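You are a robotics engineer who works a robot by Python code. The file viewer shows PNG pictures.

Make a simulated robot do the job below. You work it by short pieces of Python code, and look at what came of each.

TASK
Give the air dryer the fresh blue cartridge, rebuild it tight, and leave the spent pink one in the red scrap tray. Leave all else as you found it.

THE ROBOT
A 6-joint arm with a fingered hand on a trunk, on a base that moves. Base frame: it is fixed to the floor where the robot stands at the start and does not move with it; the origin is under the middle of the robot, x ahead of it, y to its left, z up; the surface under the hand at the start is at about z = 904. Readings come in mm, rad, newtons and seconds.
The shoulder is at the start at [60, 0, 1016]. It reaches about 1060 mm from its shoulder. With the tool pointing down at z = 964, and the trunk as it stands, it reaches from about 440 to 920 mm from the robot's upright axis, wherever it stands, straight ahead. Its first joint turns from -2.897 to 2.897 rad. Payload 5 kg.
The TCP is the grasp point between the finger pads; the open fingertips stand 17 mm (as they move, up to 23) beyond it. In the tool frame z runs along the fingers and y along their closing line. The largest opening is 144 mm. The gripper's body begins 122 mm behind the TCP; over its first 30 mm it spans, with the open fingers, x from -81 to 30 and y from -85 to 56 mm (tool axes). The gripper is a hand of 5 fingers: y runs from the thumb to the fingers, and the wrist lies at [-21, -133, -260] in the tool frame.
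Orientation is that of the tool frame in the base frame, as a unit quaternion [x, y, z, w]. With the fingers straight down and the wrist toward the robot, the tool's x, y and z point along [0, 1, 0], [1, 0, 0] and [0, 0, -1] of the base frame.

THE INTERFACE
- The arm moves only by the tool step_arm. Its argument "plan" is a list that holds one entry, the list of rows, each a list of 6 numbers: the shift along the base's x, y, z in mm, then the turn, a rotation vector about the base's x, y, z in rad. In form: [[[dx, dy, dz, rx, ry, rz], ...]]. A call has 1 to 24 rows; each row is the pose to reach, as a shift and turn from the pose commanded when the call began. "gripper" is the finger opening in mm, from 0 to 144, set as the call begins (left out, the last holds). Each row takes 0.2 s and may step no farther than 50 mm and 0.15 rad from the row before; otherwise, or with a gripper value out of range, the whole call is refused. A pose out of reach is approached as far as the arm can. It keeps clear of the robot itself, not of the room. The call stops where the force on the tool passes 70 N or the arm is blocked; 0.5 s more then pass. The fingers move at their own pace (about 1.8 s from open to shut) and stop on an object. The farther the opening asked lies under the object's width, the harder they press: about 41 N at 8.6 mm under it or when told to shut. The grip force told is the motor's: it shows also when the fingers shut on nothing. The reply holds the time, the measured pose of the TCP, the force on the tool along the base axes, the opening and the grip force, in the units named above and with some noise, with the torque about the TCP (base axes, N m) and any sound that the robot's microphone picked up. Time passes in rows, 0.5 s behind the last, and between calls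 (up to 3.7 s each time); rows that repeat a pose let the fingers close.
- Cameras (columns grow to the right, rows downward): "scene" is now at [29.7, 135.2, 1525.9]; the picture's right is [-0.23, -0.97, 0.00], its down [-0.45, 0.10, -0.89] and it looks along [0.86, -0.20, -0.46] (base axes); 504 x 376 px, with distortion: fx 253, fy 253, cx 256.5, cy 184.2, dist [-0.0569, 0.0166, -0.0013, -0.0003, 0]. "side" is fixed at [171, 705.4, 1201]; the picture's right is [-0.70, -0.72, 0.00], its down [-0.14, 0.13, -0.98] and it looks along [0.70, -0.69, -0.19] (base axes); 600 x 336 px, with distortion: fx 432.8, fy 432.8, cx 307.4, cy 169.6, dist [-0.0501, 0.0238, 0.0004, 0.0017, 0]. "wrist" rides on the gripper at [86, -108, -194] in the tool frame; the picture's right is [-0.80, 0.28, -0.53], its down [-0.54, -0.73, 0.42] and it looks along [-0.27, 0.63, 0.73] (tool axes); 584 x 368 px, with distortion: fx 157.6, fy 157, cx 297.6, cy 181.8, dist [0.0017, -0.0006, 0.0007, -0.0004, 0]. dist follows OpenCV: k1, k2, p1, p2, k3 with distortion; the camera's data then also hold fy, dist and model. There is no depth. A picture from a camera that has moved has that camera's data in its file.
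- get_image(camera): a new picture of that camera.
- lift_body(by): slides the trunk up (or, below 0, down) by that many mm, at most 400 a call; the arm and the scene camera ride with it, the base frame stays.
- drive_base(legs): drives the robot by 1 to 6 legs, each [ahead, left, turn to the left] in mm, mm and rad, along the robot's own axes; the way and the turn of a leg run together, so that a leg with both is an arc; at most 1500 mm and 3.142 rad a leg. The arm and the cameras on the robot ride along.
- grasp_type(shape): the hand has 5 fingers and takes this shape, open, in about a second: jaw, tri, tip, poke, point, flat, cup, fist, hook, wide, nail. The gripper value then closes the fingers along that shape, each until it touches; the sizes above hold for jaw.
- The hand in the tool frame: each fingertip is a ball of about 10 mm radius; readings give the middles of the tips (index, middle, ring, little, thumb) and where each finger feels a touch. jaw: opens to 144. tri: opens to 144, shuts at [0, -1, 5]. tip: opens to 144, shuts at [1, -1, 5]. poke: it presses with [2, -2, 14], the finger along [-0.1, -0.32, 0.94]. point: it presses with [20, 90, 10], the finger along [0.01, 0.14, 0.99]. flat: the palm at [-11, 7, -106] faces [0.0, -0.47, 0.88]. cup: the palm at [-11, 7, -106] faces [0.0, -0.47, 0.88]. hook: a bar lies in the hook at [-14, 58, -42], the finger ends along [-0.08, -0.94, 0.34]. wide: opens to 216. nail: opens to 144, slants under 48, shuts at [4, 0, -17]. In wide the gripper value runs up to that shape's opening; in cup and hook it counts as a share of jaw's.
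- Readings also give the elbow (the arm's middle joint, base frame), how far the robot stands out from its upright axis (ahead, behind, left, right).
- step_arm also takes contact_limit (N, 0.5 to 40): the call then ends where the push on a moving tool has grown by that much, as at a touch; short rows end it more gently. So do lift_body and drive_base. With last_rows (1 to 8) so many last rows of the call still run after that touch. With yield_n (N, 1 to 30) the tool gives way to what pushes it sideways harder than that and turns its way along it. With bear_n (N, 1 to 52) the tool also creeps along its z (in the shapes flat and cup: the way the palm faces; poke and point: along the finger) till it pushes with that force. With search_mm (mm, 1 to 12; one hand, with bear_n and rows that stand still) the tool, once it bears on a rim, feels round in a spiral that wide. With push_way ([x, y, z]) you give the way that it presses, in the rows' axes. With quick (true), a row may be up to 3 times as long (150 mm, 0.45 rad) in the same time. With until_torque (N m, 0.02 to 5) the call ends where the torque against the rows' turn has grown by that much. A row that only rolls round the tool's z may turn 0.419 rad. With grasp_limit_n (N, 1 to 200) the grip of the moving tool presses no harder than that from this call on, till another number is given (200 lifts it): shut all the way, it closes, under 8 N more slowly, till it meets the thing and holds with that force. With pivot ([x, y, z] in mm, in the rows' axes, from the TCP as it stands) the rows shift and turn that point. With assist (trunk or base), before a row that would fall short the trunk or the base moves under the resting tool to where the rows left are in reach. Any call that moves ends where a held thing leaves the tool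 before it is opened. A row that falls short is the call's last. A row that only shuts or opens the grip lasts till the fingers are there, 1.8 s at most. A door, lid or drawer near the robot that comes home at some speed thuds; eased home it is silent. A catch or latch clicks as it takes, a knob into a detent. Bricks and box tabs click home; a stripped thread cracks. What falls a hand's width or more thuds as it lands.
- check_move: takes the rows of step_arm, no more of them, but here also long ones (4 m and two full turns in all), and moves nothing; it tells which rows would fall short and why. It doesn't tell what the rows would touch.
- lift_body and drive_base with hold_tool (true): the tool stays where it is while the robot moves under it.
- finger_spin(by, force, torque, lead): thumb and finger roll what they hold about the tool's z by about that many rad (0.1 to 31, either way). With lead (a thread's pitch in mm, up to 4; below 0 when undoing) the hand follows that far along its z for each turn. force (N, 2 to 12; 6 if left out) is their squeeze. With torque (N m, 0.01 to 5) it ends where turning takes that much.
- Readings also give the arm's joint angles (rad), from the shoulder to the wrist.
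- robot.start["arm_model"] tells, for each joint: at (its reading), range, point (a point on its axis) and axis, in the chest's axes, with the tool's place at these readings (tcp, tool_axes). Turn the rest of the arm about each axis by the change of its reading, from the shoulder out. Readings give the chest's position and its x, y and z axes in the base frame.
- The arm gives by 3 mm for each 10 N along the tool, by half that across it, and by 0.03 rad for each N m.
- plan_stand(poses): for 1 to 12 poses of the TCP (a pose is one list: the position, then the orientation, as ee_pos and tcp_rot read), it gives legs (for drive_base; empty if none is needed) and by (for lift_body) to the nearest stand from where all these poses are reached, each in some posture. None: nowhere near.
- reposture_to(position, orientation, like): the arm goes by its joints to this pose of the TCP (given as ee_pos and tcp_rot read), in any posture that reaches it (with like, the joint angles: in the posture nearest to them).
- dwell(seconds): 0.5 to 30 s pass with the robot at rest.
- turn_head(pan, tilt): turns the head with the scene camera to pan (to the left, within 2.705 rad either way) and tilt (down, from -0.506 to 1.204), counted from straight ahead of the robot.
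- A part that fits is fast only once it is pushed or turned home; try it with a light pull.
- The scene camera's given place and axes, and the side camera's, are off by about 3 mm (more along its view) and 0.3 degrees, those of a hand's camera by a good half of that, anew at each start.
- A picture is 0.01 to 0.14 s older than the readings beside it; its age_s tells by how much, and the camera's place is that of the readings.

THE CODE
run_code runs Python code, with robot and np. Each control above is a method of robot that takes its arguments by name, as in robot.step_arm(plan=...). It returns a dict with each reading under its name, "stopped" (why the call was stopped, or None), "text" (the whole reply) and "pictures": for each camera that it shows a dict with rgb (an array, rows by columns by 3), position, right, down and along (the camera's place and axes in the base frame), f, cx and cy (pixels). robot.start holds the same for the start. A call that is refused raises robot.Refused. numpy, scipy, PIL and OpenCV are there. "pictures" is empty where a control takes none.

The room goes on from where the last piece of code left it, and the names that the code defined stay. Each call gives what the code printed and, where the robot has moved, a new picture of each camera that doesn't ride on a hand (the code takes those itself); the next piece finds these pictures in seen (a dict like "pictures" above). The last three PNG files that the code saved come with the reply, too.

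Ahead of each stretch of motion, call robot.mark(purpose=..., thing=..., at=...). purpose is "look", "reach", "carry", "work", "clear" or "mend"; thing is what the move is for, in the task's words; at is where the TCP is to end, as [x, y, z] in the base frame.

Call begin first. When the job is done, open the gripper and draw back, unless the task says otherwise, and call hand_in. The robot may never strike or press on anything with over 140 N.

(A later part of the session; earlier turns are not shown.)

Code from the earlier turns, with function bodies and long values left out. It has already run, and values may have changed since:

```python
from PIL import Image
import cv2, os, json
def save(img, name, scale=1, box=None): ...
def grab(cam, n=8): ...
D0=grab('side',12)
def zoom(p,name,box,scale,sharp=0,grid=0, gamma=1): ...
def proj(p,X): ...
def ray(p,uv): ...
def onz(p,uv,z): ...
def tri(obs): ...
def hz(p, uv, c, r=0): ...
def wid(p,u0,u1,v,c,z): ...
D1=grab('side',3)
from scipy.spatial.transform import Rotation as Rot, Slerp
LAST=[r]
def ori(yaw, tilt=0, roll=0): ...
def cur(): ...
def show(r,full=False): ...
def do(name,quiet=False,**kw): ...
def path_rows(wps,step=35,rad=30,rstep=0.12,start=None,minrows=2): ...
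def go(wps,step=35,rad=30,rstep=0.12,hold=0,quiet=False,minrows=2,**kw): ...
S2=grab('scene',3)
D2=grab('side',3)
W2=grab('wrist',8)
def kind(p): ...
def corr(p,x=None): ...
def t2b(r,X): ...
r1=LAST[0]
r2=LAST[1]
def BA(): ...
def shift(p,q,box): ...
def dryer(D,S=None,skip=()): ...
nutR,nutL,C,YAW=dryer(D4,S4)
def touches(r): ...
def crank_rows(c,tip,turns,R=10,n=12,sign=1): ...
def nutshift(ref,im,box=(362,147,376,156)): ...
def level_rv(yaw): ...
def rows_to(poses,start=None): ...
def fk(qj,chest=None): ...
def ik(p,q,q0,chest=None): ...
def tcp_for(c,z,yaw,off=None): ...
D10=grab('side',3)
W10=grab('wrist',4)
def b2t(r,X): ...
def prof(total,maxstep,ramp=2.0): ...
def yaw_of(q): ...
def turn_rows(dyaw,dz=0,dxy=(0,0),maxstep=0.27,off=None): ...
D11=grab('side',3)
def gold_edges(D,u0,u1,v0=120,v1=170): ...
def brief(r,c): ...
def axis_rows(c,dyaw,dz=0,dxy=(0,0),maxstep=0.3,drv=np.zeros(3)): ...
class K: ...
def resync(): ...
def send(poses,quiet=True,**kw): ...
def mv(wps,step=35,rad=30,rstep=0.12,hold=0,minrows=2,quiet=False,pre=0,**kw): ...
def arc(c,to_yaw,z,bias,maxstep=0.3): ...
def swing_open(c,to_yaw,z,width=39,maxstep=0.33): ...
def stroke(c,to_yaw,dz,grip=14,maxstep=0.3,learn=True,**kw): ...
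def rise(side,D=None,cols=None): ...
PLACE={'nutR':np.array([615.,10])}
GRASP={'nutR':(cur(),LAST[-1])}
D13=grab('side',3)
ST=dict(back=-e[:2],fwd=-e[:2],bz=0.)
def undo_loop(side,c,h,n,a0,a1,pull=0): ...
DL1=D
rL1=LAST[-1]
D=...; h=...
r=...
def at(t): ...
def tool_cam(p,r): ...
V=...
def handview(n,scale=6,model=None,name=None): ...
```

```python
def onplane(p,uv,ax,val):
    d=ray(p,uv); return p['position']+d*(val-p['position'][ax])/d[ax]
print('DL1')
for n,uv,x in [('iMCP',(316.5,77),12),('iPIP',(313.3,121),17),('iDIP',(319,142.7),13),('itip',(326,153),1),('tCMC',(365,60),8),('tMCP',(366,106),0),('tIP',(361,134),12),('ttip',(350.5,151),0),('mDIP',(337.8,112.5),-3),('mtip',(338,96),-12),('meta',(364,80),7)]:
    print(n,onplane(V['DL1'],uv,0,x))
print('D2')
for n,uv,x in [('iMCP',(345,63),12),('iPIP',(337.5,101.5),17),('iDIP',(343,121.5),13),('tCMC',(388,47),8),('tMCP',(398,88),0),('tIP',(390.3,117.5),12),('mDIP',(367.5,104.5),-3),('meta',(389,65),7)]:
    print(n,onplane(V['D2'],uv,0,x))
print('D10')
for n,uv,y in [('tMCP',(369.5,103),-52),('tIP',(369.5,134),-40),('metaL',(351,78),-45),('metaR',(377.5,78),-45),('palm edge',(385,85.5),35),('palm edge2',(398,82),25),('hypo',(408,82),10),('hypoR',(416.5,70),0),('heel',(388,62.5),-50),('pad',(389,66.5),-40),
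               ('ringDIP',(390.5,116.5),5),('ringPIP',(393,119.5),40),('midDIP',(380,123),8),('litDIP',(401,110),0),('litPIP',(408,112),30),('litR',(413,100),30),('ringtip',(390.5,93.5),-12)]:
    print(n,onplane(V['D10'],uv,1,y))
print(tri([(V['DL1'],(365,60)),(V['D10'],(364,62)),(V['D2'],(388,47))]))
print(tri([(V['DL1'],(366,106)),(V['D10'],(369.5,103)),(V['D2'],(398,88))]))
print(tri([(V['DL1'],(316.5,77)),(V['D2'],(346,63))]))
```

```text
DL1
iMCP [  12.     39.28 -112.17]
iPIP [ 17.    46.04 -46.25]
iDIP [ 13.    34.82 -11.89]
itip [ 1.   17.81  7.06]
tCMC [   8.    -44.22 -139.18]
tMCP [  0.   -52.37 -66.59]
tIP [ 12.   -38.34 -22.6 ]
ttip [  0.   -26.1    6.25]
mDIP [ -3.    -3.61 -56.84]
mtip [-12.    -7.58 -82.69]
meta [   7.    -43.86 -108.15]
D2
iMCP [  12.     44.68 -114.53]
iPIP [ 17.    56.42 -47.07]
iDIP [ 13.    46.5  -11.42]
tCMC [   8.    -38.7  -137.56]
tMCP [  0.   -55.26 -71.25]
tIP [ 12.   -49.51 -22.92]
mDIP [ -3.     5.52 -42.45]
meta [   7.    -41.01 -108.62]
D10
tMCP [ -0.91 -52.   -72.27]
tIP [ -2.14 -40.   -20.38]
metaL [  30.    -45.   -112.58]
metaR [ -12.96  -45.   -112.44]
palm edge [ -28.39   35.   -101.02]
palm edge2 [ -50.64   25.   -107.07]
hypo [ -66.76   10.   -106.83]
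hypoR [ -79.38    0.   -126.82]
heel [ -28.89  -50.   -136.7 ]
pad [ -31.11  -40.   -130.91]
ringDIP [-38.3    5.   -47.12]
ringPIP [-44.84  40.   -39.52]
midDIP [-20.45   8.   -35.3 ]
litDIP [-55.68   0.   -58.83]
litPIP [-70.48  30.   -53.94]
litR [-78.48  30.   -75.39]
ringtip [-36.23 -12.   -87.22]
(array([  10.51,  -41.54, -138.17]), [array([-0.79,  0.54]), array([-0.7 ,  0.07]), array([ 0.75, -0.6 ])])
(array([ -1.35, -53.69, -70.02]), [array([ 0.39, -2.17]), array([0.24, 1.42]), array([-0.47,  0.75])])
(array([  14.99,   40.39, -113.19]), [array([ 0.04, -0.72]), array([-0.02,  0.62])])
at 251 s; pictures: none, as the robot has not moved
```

```python
def chain(pts_):
    out=[]
    for (a,ra),(b,rb) in zip(pts_[:-1],pts_[1:]):
        a=np.array(a,float);b=np.array(b,float); n=int(np.linalg.norm(b-a)/4)+1
        for f in np.linspace(0,1,n+1): out.append((a+(b-a)*f,ra+(rb-ra)*f))
    return out
def hand(shape='tip',w=45):
    d=(w-45)/2; M=[]; L=[]
    def add(l,c): M.extend(c); L.extend([l]*len(c))
    add('thumb',chain([((0,-34-d,9),8),((0,-34-d,4),11),((0,-47-d*.8,-22),14),((0,-50-d*.6,-40),12),((-1,-54-d*.4,-71),15),((8,-42,-110),22),((9,-42,-138),17)]))
    ix=0 if shape=='tip' else 9
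    add('index',chain([((ix,33+d,10),8),((ix,32+d,6),10),((3+ix*.8,44+d*.8,-12),12),((7+ix*.6,54+d*.5,-47),12.5),((14,41,-113),13)]))
    if shape=='tip': add('mid',chain([((-12,45,-114),13),((-15,43,-48),12),((-13,6,-45),11),((-12.5,-5,-67),10),((-12,-8,-72),8)]))
    else: add('mid',chain([((-16,33+d,10),8),((-16,32+d,6),10),((-15,44+d*.8,-12),12),((-14,54+d*.5,-47),12.5),((-12,45,-114),13)]))
    if shape in('tip','tri'):
        add('ring',chain([((-38,42,-116),13),((-41,38,-52),12),((-38,3,-57),11),((-36,-10,-78),10)]))
        add('little',chain([((-66,25,-115),13),((-66,28,-65),11),((-56,-2,-68),10),((-52,-12,-87),10)]))
    else:
        add('ring',chain([((-39,34+d,4),8),((-39,33+d,0),10),((-39,44+d*.8,-18),12),((-39,52+d*.5,-51),12.5),((-38,42,-116),13)]))
        add('little',chain([((-60,35+d,-16),8),((-60,34+d,-20),10),((-63,38+d*.8,-40),11),((-66,38+d*.5,-66),11),((-66,25,-115),13)]))
    for x in np.arange(-62,17,6):
        for y in np.arange(-75,41,6):
            z=np.interp(y,[-85,-75,-60,-40,7,35,45],[-165,-152,-142,-131,-109,-101,-101])
            add('palm',[(np.array([x,y,z-13.5]),12)]); 
    add('palm',chain([((-66,10,-122),15),((-66,-15,-135),15),((-60,-50,-155),15)]))
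    add('wrist',chain([((-25,-60,-165),30),((-21,-95,-210),40),((-21,-133,-260),50)]))
    return np.array([m[0] for m in M]),np.array([m[1] for m in M]),np.array(L)
Hm=hand('tip',41)
handview('D10',7,model=list(zip(Hm[0],Hm[1]))[::3],name='b.png')
Hm=hand('tip',48)
handview('D2',7,model=list(zip(Hm[0],Hm[1]))[::3],name='c.png')
GP=np.array([0,-0.7,5.])
def clear(H,zc,yaw,tilt,roll=0,stemtop=1052,detail=False):
    X,rad,L=H; q=ori(yaw,tilt,roll); P=q.apply(X-GP)+[0,0,zc]   # dryer frame: rods along y
    out={}
    for n,c,top in [('rodR',(0,-46),1091),('rodL',(0,46),1091),('stem',(0,0),stemtop)]:
        d=np.sqrt(np.sum((P[:,:2]-c)**2,1)+np.clip(P[:,2]-(top-3),0,None)**2)-4-rad
        out[n]=(round(d.min(),1),L[d.argmin()])
    d=P[:,2]-rad-930; out['base']=(round(d.min(),1),L[d.argmin()])
    return out if detail else min(v[0] for v in out.values())
for shape in ('tip','tri','jaw'):
    H=hand(shape,46); res=[]
    for yaw in range(-90,91,5):
        for tilt in range(-60,91,5):
            res.append((clear(H,970,yaw,tilt),yaw,tilt))
    res.sort(reverse=True); print(shape)
    for c,y,t in res[:8]: print('  ',c,y,t,clear(H,970,y,t,detail=True))
```

```text
D10 (305, 16, 455, 166) [   2.43 -771.33  -94.82]
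D2 (305, 2, 455, 152) [ 648.43 -415.5   -72.19]
tip
   11.1 25 55 {'rodR': (np.float64(11.1), np.str_('mid')), 'rodL': (np.float64(28.4), np.str_('index')), 'stem': (np.float64(18.8), np.str_('thumb')), 'base': (np.float64(15.1), np.str_('little'))}
   10.9 30 45 {'rodR': (np.float64(10.9), np.str_('thumb')), 'rodL': (np.float64(26.0), np.str_('index')), 'stem': (np.float64(18.8), np.str_('thumb')), 'base': (np.float64(28.5), np.str_('index'))}
   10.8 30 50 {'rodR': (np.float64(10.8), np.str_('thumb')), 'rodL': (np.float64(25.7), np.str_('index')), 'stem': (np.float64(18.8), np.str_('thumb')), 'base': (np.float64(23.4), np.str_('little'))}
   10.1 30 55 {'rodR': (np.float64(10.1), np.str_('thumb')), 'rodL': (np.float64(25.5), np.str_('index')), 'stem': (np.float64(18.8), np.str_('thumb')), 'base': (np.float64(15.1), np.str_('little'))}
   10.0 25 50 {'rodR': (np.float64(10.0), np.str_('mid')), 'rodL': (np.float64(28.6), np.str_('index')), 'stem': (np.float64(18.8), np.str_('thumb')), 'base': (np.float64(23.4), np.str_('little'))}
   8.5 25 45 {'rodR': (np.float64(8.5), np.str_('mid')), 'rodL': (np.float64(28.9), np.str_('index')), 'stem': (np.float64(18.8), np.str_('thumb')), 'base': (np.float64(28.5), np.str_('index'))}
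   7.4 35 45 {'rodR': (np.float64(7.4), np.str_('thumb')), 'rodL': (np.float64(23.0), np.str_('index')), 'stem': (np.float64(18.8), np.str_('thumb')), 'base': (np.float64(28.5), np.str_('index'))}
   7.3 30 40 {'rodR': (np.float64(7.3), np.str_('thumb')), 'rodL': (np.float64(26.3), np.str_('index')), 'stem': (np.float64(18.8), np.str_('thumb')), 'base': (np.float64(28.2), np.str_('index'))}
tri
   16.5 20 50 {'rodR': (np.float64(18.2), np.str_('thumb')), 'rodL': (np.float64(26.3), np.str_('index')), 'stem': (np.float64(18.8), np.str_('thumb')), 'base': (np.float64(16.5), np.str_('mid'))}
   16.5 15 50 {'rodR': (np.float64(16.6), np.str_('ring')), 'rodL': (np.float64(29.3), np.str_('index')), 'stem': (np.float64(18.8), np.str_('thumb')), 'base': (np.float64(16.5), np.str_('mid'))}
   15.6 15 45 {'rodR': (np.float64(15.6), np.str_('ring')), 'rodL': (np.float64(29.0), np.str_('index')), 'stem': (np.float64(18.8), np.str_('thumb')), 'base': (np.float64(17.2), np.str_('mid'))}
   15.1 20 55 {'rodR': (np.float64(18.1), np.str_('thumb')), 'rodL': (np.float64(26.7), np.str_('index')), 'stem': (np.float64(18.8), np.str_('thumb')), 'base': (np.float64(15.1), np.str_('little'))}
   15.1 20 45 {'rodR': (np.float64(15.1), np.str_('thumb')), 'rodL': (np.float64(26.1), np.str_('index')), 'stem': (np.float64(18.8), np.str_('thumb')), 'base': (np.float64(17.2), np.str_('mid'))}
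   15.1 15 55 {'rodR': (np.float64(17.2), np.str_('ring')), 'rodL': (np.float64(29.6), np.str_('index')), 'stem': (np.float64(18.8), np.str_('thumb')), 'base': (np.float64(15.1), np.str_('little'))}
   14.7 10 55 {'rodR': (np.float64(14.7), np.str_('ring')), 'rodL': (np.float64(32.6), np.str_('index')), 'stem': (np.float64(18.8), np.str_('thumb')), 'base': (np.float64(15.1), np.str_('little'))}
   14.4 25 50 {'rodR': (np.float64(14.4), np.str_('thumb')), 'rodL': (np.float64(23.3), np.str_('index')), 'stem': (np.float64(18.8), np.str_('thumb')), 'base': (np.float64(16.5), np.str_('mid'))}
jaw
   18.8 -15 -60 {'rodR': (np.float64(22.7), np.str_('ring')), 'rodL': (np.float64(20.2), np.str_('palm')), 'stem': (np.float64(18.8), np.str_('thumb')), 'base': (np.float64(21.7), np.str_('index'))}
   17.7 -10 -60 {'rodR': (np.float64(25.9), np.str_('ring')), 'rodL': (np.float64(17.7), np.str_('palm')), 'stem': (np.float64(18.8), np.str_('thumb')), 'base': (np.float64(21.7), np.str_('index'))}
   17.5 -20 -60 {'rodR': (np.float64(19.4), np.str_('ring')), 'rodL': (np.float64(17.5), np.str_('thumb')), 'stem': (np.float64(18.8), np.str_('thumb')), 'base': (np.float64(21.7), np.str_('index'))}
   15.6 -5 -60 {'rodR': (np.float64(29.0), np.str_('ring')), 'rodL': (np.float64(15.6), np.str_('palm')), 'stem': (np.float64(18.8), np.str_('thumb')), 'base': (np.float64(21.7), np.str_('index'))}
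   15.0 -20 -55 {'rodR': (np.float64(17.0), np.str_('ring')), 'rodL': (np.float64(15.0), np.str_('palm')), 'stem': (np.float64(18.8), np.str_('thumb')), 'base': (np.float64(21.8), np.str_('index'))}
   13.9 0 -60 {'rodR': (np.float64(32.0), np.str_('ring')), 'rodL': (np.float64(13.9), np.str_('palm')), 'stem': (np.float64(18.8), np.str_('thumb')), 'base': (np.float64(21.7), np.str_('index'))}
   13.6 -25 -55 {'rodR': (np.float64(13.6), np.str_('ring')), 'rodL': (np.float64(14.1), np.str_('thumb')), 'stem': (np.float64(18.8), np.str_('thumb')), 'base': (np.float64(21.8), np.str_('index'))}
   13.6 -25 -60 {'rodR': (np.float64(15.9), np.str_('ring')), 'rodL': (np.float64(13.6), np.str_('thumb')), 'stem': (np.float64(18.8), np.str_('thumb')), 'base': (np.float64(21.7), np.str_('index'))}
at 251 s; pictures: b.png, c.png
```

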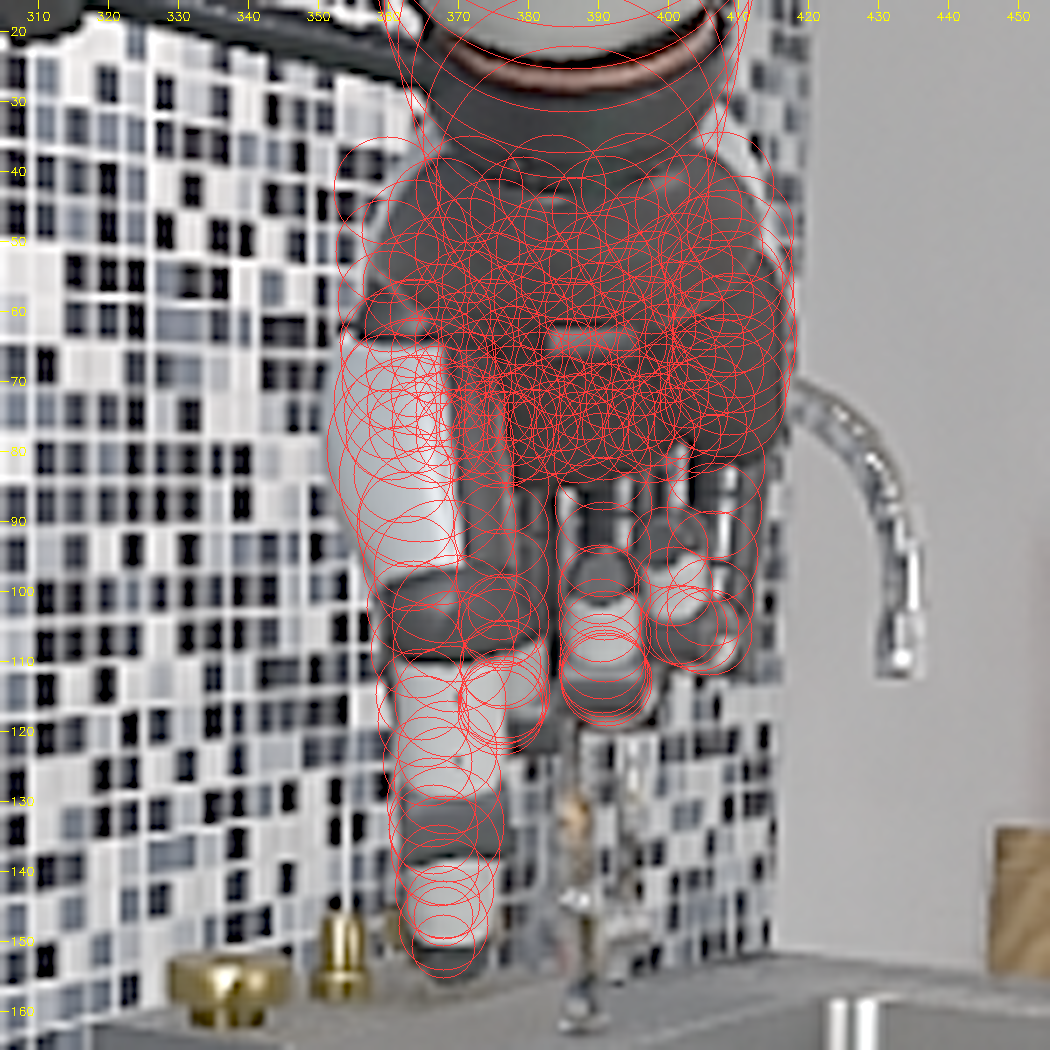

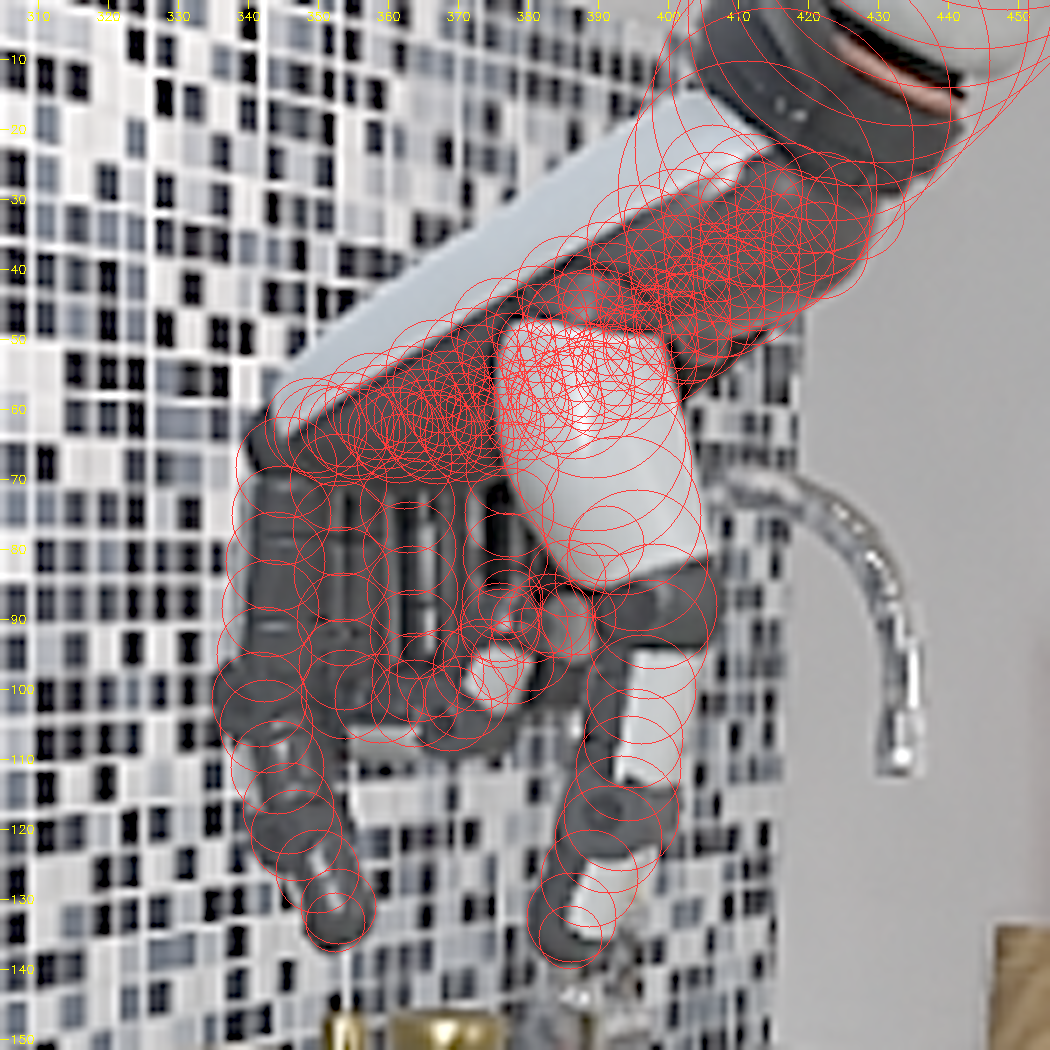

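```python
robot.mark(purpose="clear", thing="left thumb nut", at=[617,-36,960])
r=send([(K.p,K.q),(K.p+[0,0,6],K.q)],gripper=40)
nutR,nutL,C,YAW=dryer(grab('side',4),grab('scene',3)); print(nutR,nutL,C,YAW)
robot.mark(purpose="reach", thing="top plate of the air dryer", at=[*C,1100])
p1,q1=tcp_for(C,1116,YAW)
r=mv([([618,-30,1140],ori(YAW),55),([p1[0],p1[1],1140],q1,22),(p1,q1)],step=40,gripper=26)
D15=grab('side',3); W15=grab('wrist',8); S15=grab('scene',3)
print(dryer(D15,S15))
zoom(D15,'a.png',(300,100,450,260),6,0.6,grid=10,gamma=0.7)
zoom(W15,'c.png',(240,170,340,270),10,0.6,grid=10,gamma=0.7)
```

```text
dryer shift [0.67 0.19] 0.5990305452172641 n 6 rms 0.06776713616562939
[639.05  98.94] [629.29 190.54] [634.17 144.74] 6.099030545217264
t: 256.8 | ee_pos: [635.0, 142.6, 1117.3] | tcp_rot: [0.667, 0.745, -0.001, 0.001] | ft_force: [0.1, 0.0, 0.3] | ft_torque: [0.01, 0.0, -0.01] | width: 25.2 | finger_force: 0.0 | fingertips: [[-0.1, 21.5, 6.1], [-12.0, -5.7, -67.0], [-35.2, -9.9, -79.1], [-52.2, -11.9, -88.6], [-0.6, -24.5, 3.8]] | joint angles: [-0.236, 0.014, 0.0, 1.632, -0.368, 0.998, -0.099] | joints allow a turn about the tool's z of: [1.745, -1.92]
   err [ 0.28 -1.69  1.3 ] [-0.16 -0.01  0.22]
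dryer shift [0.87 0.04] 0.6319668760192062 n 6 rms 0.07293307516685621
(array([639.27,  98.79]), array([629.46, 190.39]), array([634.37, 144.59]), np.float64(6.131966876019206))
at 257 s; pictures: scene, side, a.png, c.png
```

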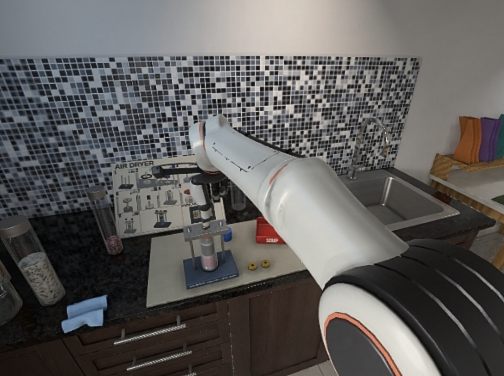

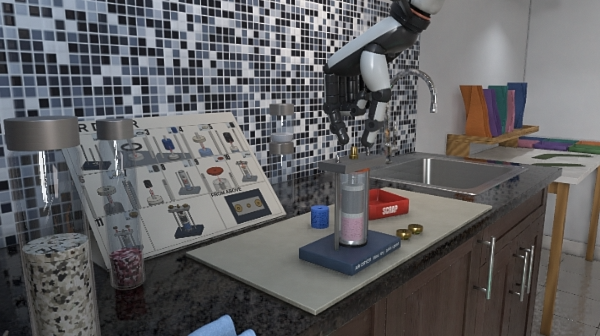

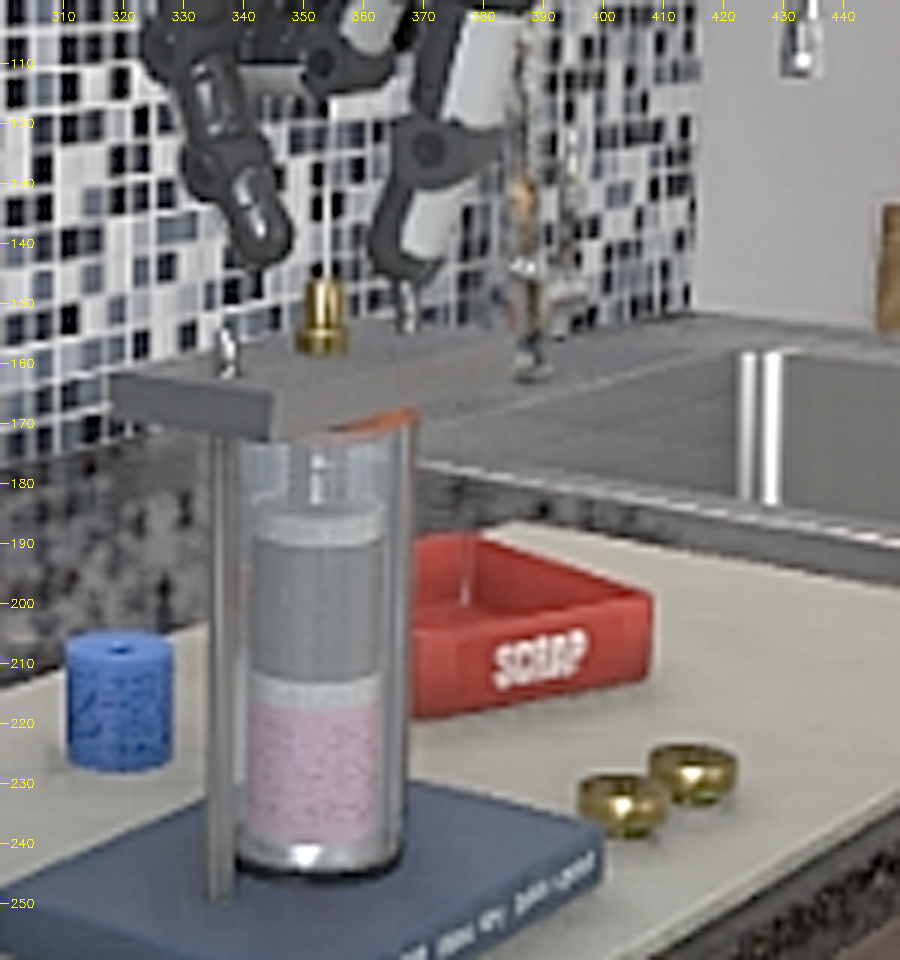

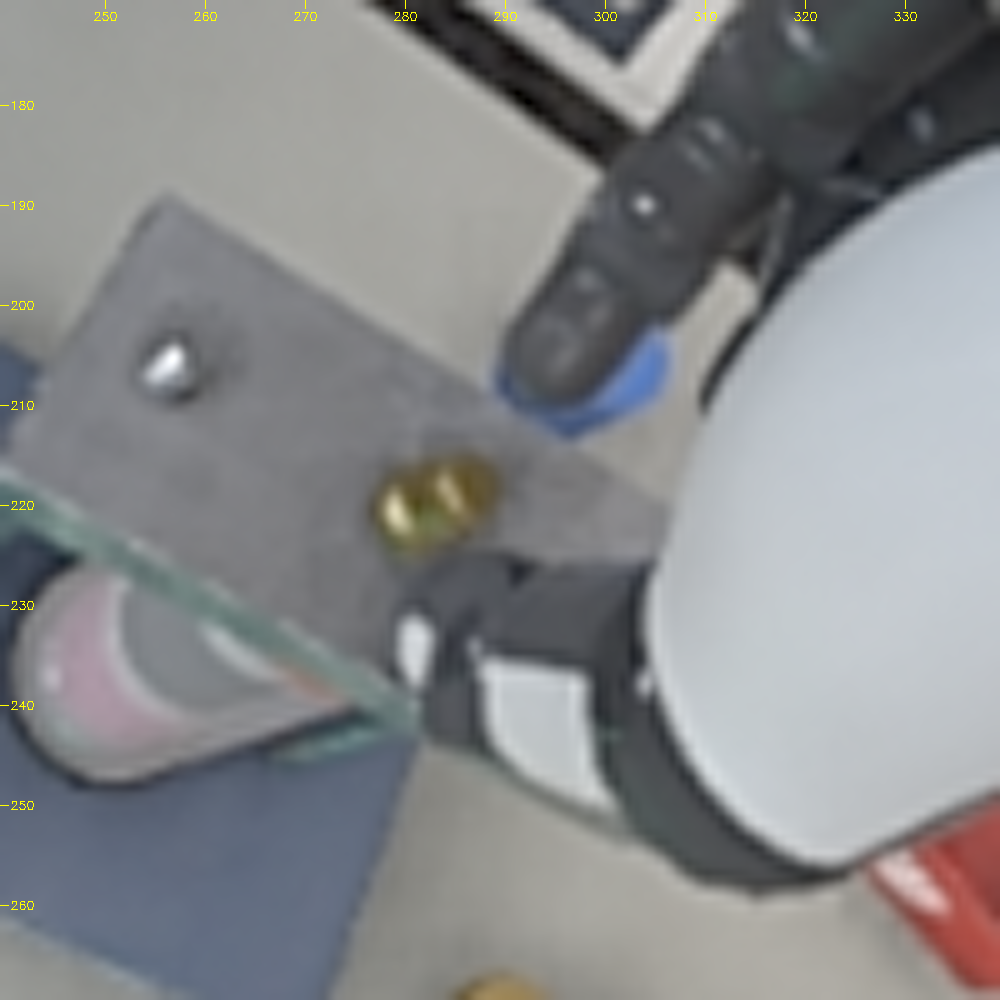

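```python
nipv=onz(corr(W15),(286,217.7),1099.9); print(nipv)
C=np.array([634.3,144.65]); YAW=6.1
def comp(p,q,gz=1.0,gr=1.0):
    pm,qm=cur(); e=pm-K.p; dq=(qm*K.q.inv()).as_rotvec()
    return np.array(p)-e*[1,1,gz], Rot.from_rotvec(-dq*gr)*q
p2,q2=tcp_for(C,1100,YAW,off=[0.8,-1.2,0])
r=mv([comp(p2,q2,0.6,0.5)],step=6,contact_limit=5,gripper=20,quiet=True); brief(r,C)
r=send([(K.p,K.q)],gripper=0,grasp_limit_n=22,quiet=False); print(touches(r))
W16=grab('wrist',8); D16=grab('side',3); r16=r
zoom(D16,'a.png',(310,110,400,190),10,0.6,grid=10,gamma=0.7)
zoom(W16,'c.png',(230,170,340,270),9,0.6,grid=10,gamma=0.7)
```

```text
[ 631.75  145.98 1099.9 ]
  t 258.4 yaw 0 exy [ 0.75 -0.11] z 1098.2 F [0.6, 0.2, -0.2] Tz -0.02 w 20.1 touch []  
t: 259.9 | ee_pos: [635.9, 142.8, 1097.9] | tcp_rot: [0.667, 0.745, -0.001, 0.001] | ft_force: [-0.7, -2.2, 0.7] | mean force: [-0.3, -0.55, -0.07] | ft_torque: [-0.04, -0.01, -0.05] | width: 8.7 | finger_force: 21.5 | fingertips: [[4.6, 13.3, 5.9], [-12.2, -5.8, -75.6], [-34.9, -10.4, -86.4], [-51.2, -9.9, -95.3], [1.3, -14.7, 3.8]] | touch: [[2.7, 5.5, 4.3], -, -, -, [2.2, -5.0, 3.9]] | joint angles: [-0.237, 0.017, 0.0, 1.672, -0.36, 0.949, -0.075] | joints allow a turn about the tool's z of: [1.92, -1.92]
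[array([ 641.07,  146.08, 1093.59]), None, None, None, array([ 630.69,  144.42, 1093.99])]
at 260 s; pictures: scene, side, a.png, c.png
```

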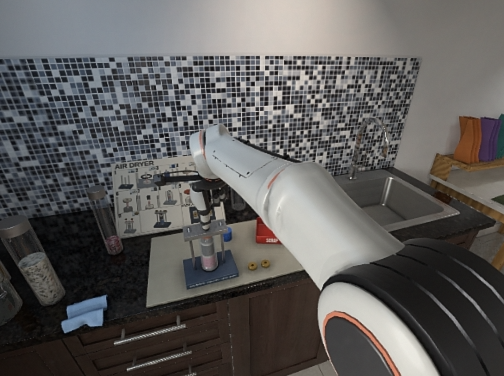

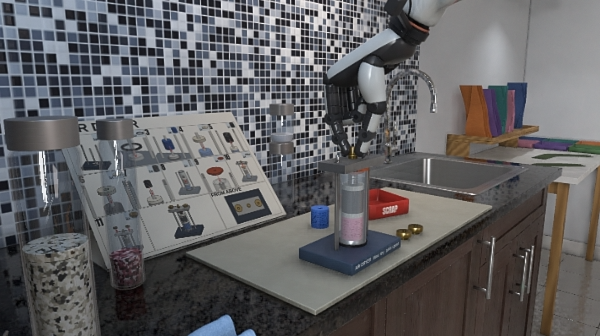

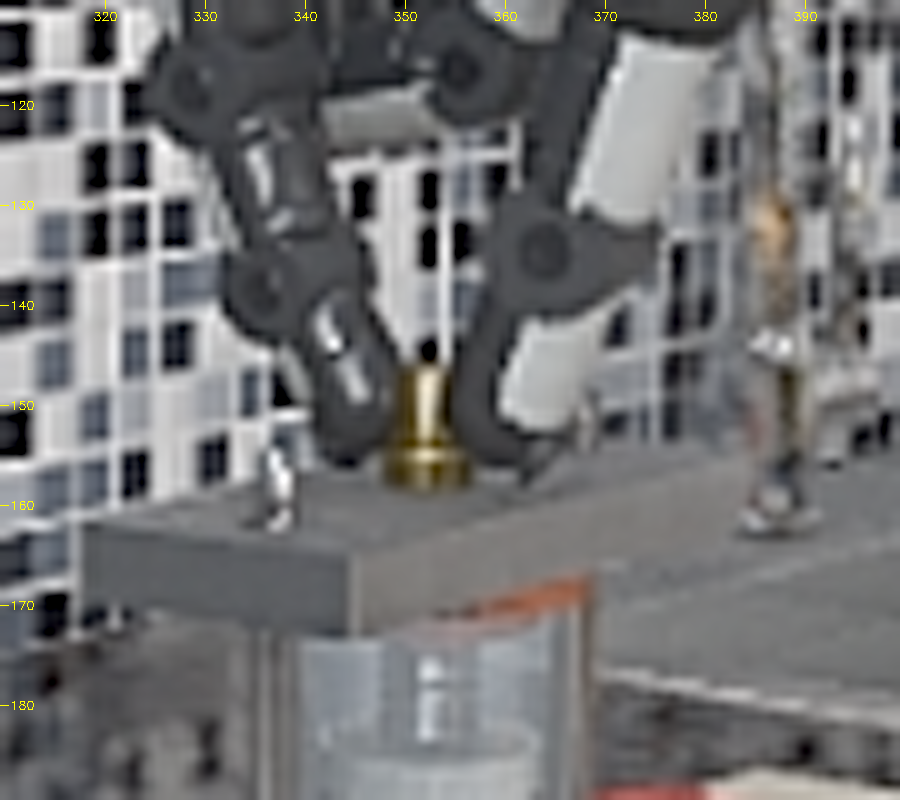

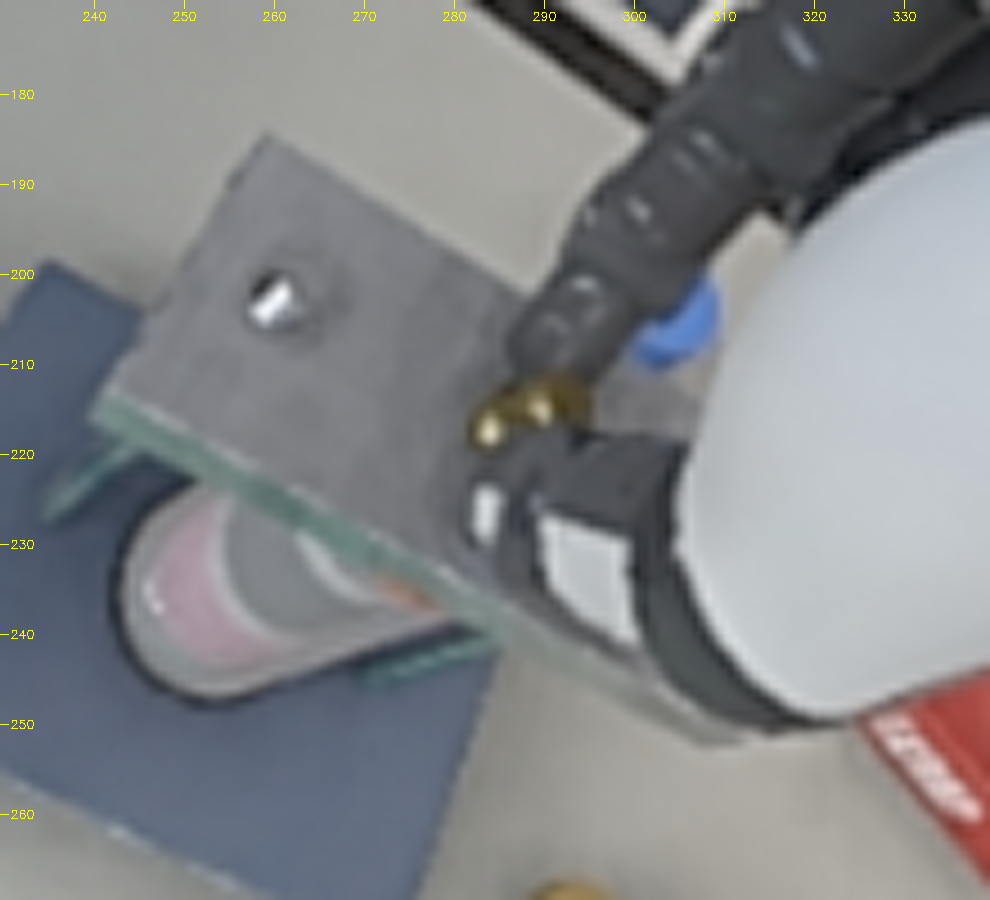

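```python
PLACE['plate']=np.array([740.,-255])
robot.mark(purpose="carry", thing="top plate to the mat", at=[*PLACE['plate'],940])
GRASP['plate_up']=(K.p.copy(),K.q,cur())
r=send([(K.p+[0,0.3,d],K.q) for d in (2,5,9,14,19,24,29,34,38,40,40,40)],contact_limit=14,quiet=False)
W17=grab('wrist',8); D17=grab('side',3); r17=r; S17=grab('scene',3)
zoom(D17,'a.png',(305,90,400,200),9,0.6,grid=10,gamma=0.7)
zoom(W17,'c.png',(230,170,340,270),9,0.6,grid=10,gamma=0.7)
zoom(S17,'b.png',(172,190,252,297),9,0.6,grid=10,gamma=0.8)
```

```text
t: 262.5 | ee_pos: [636.2, 145.2, 1139.7] | tcp_rot: [0.667, 0.745, -0.001, 0.001] | ft_force: [-1.2, -0.5, -2.4] | mean force: [0.11, 0.0, -2.26] | ft_torque: [-0.01, 0.0, -0.02] | width: 8.7 | finger_force: 21.8 | fingertips: [[5.6, 13.7, 5.3], [-11.9, -4.1, -83.6], [-36.0, -5.6, -93.3], [-52.0, -8.1, -100.3], [1.7, -14.1, 4.1]] | touch: [[4.2, 6.3, 5.0], -, -, -, [3.4, -5.0, 4.1]] | joint angles: [-0.239, 0.021, 0.0, 1.567, -0.387, 1.068, -0.124] | joints allow a turn about the tool's z of: [1.745, -1.745]
at 263 s; pictures: scene, side, a.png, c.png, b.png
```

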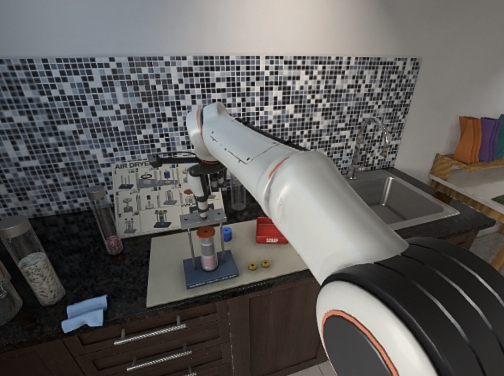

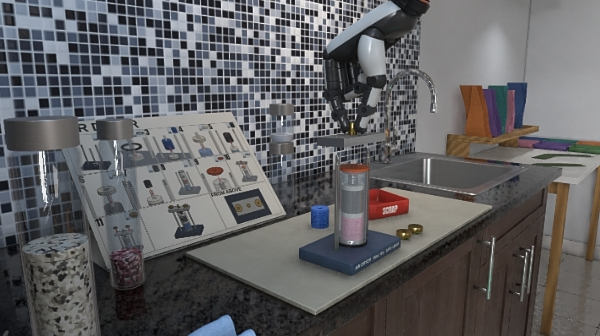

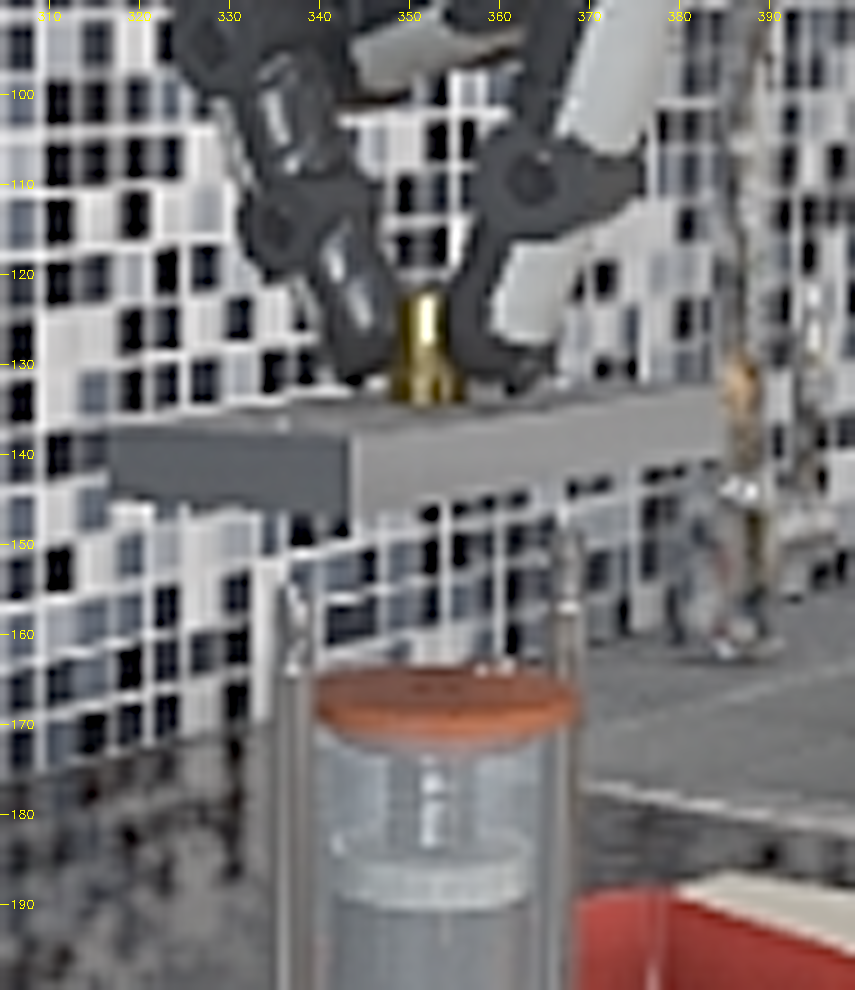

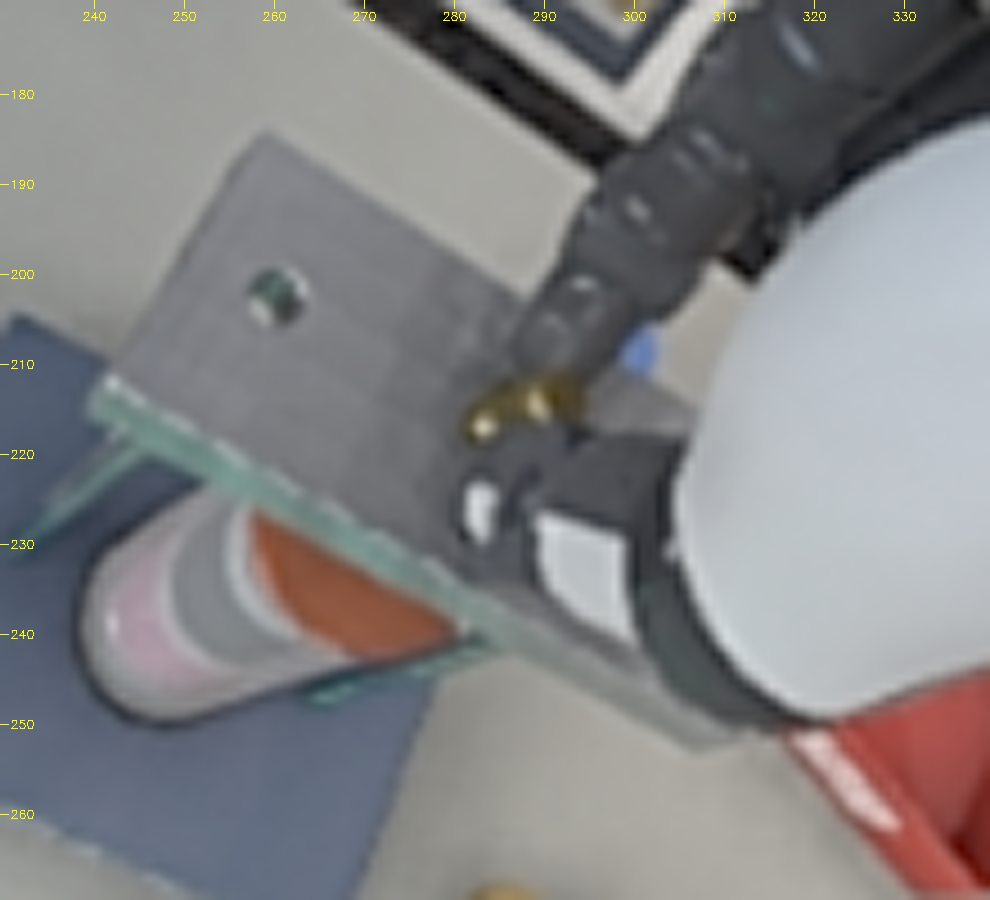

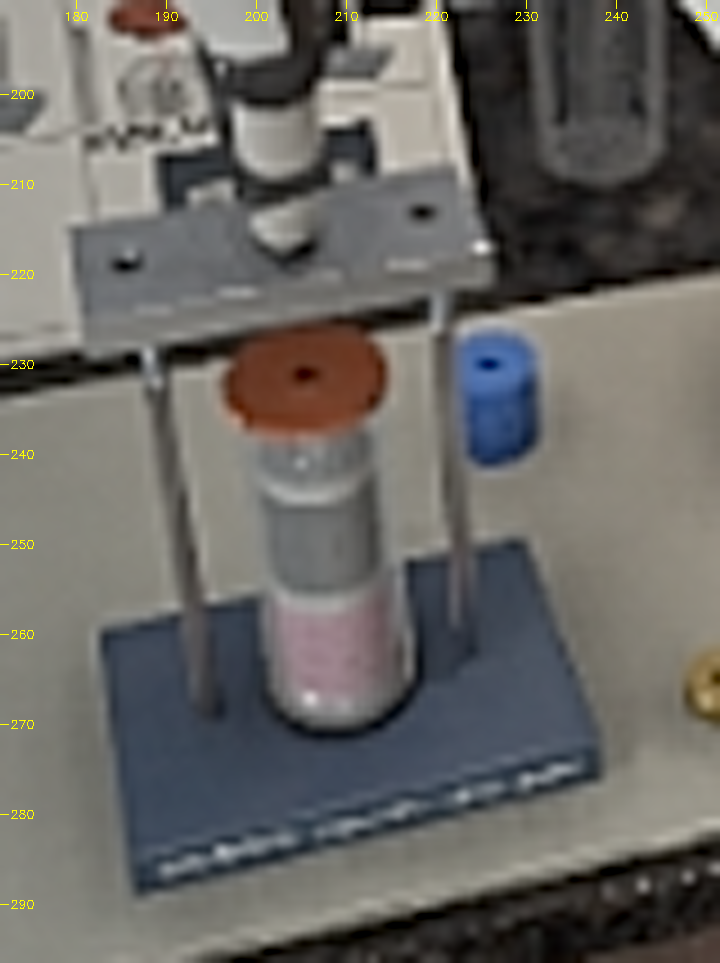

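```python
q=K.q
r=mv([([640,125,1156],q,15),([660,0,1156],q,60),([*PLACE['plate'],1060],q,60),([*PLACE['plate'],950],q)],step=34,grasp_limit_n=13)
W18=grab('wrist',4); zoom(W18,'c.png',(200,140,380,290),6,0.6,grid=10,gamma=0.7)
r=send([(K.p+[0,0,-d],K.q) for d in (4,7,9,11,13,15)],contact_limit=4,quiet=False)
GRASP['plate']=(cur(),LAST[-1])
```

```text
t: 267.2 | ee_pos: [741.0, -257.2, 949.7] | tcp_rot: [0.667, 0.745, 0.0, 0.0] | ft_force: [-1.1, 1.6, -1.7] | ft_torque: [-0.01, 0.01, 0.02] | width: 8.0 | finger_force: 13.4 | fingertips: [[1.5, 14.5, 6.7], [-12.4, -2.8, -84.0], [-36.0, -5.6, -93.3], [-52.0, -8.1, -100.3], [0.1, -13.8, 4.0]] | touch: [[1.0, 7.0, 5.3], -, -, -, [0.9, -4.8, 3.8]] | joint angles: [0.489, 0.548, 0.0, 1.328, 0.269, 0.901, -1.114] | joints allow a turn about the tool's z of: [2.094, -0.873]
   err [ 1.  -2.2 -0.3] [-0.08 -0.    0.34]
t: 268.9 | ee_pos: [739.6, -256.4, 941.3] | tcp_rot: [0.667, 0.745, 0.0, 0.0] | ft_force: [0.2, -0.2, -1.0] | ft_torque: [-0.01, -0.02, -0.04] | width: 8.0 | finger_force: 12.6 | fingertips: [[2.6, 13.4, 4.8], [-12.4, -2.8, -84.0], [-36.0, -5.6, -93.3], [-52.0, -8.1, -100.3], [0.1, -13.8, 4.0]] | touch: [[1.4, 5.4, 5.0], -, -, -, [1.1, -5.9, 3.4]] | joint angles: [0.489, 0.555, 0.0, 1.339, 0.283, 0.883, -1.121] | joints allow a turn about the tool's z of: [2.094, -0.873] | stopped in row 6: the force on the tool changed by as much as was asked; the commanded pose now lies on the row's line, as far along as the tool got
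at 269 s; pictures: scene, side, c.png
```

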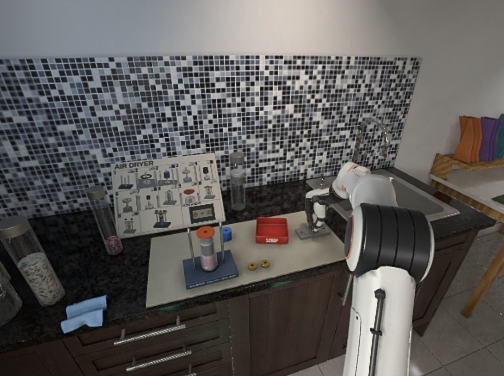

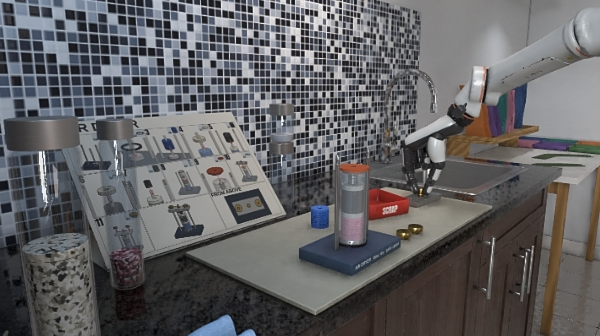

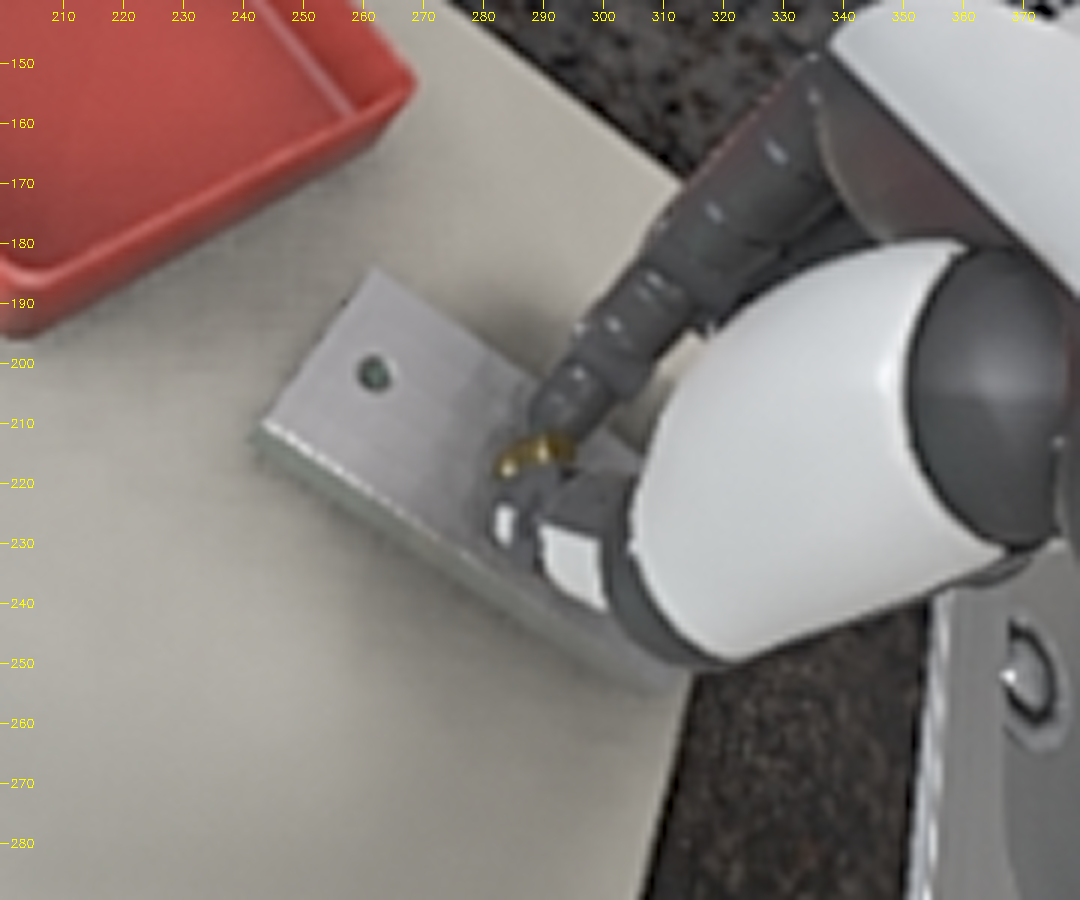

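```python
for y in (0,10,20,30): print(y,clear(hand('tip',66),1048,y,0,detail=True))
robot.mark(purpose="clear", thing="top plate", at=[740,-256,980])
r=send([(K.p,K.q),(K.p+[0,0,6],K.q)],gripper=24)
robot.mark(purpose="reach", thing="glass tube with its gasket", at=[*C,1053])
GY=YAW+15
p1,q1=tcp_for(C,1092,GY,off=[0,-0.8,0])
r=mv([([740,-250,1060],K.q,50),([660,20,1145],q1,60),([p1[0],p1[1],1140],q1,25),(p1,q1)],step=42,gripper=66)
D19=grab('side',3); W19=grab('wrist',8); S19=grab('scene',3); r19=r
print(dryer(D19,S19))
zoom(D19,'a.png',(300,100,450,260),6,0.6,grid=10,gamma=0.7)
zoom(W19,'c.png',(230,170,330,270),10,0.6,grid=10,gamma=0.7)
```

```text
0 {'rodR': (np.float64(8.7), np.str_('ring')), 'rodL': (np.float64(45.2), np.str_('mid')), 'stem': (np.float64(28.8), np.str_('thumb')), 'base': (np.float64(105.0), np.str_('index'))}
10 {'rodR': (np.float64(11.0), np.str_('ring')), 'rodL': (np.float64(43.4), np.str_('index')), 'stem': (np.float64(28.8), np.str_('thumb')), 'base': (np.float64(105.0), np.str_('index'))}
20 {'rodR': (np.float64(14.8), np.str_('ring')), 'rodL': (np.float64(37.2), np.str_('index')), 'stem': (np.float64(28.8), np.str_('thumb')), 'base': (np.float64(105.0), np.str_('index'))}
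30 {'rodR': (np.float64(19.6), np.str_('ring')), 'rodL': (np.float64(30.7), np.str_('index')), 'stem': (np.float64(28.8), np.str_('thumb')), 'base': (np.float64(105.0), np.str_('index'))}
t: 274.9 | ee_pos: [635.0, 145.5, 1091.9] | tcp_rot: [0.567, 0.824, -0.001, 0.0] | ft_force: [0.9, 0.2, 0.7] | ft_torque: [0.04, -0.04, -0.02] | width: 65.1 | finger_force: 0.1 | fingertips: [[-0.5, 43.2, 6.4], [-12.3, -4.7, -66.5], [-34.9, -10.3, -78.4], [-51.5, -11.1, -87.7], [-0.1, -44.4, 3.3]] | joint angles: [-0.168, 0.037, 0.0, 1.667, -0.087, 0.942, -0.52] | joints allow a turn about the tool's z of: [2.094, -1.745]
   err [-0.05  0.56 -0.1 ] [-0.09  0.06 -0.16]
dryer shift [0.87 0.12] 0.6514784617821665 n 6 rms 0.05642054371706063
(array([639.29,  98.88]), array([629.45, 190.47]), array([634.37, 144.67]), np.float64(6.151478461782166))
at 275 s; pictures: scene, side, a.png, c.png
```

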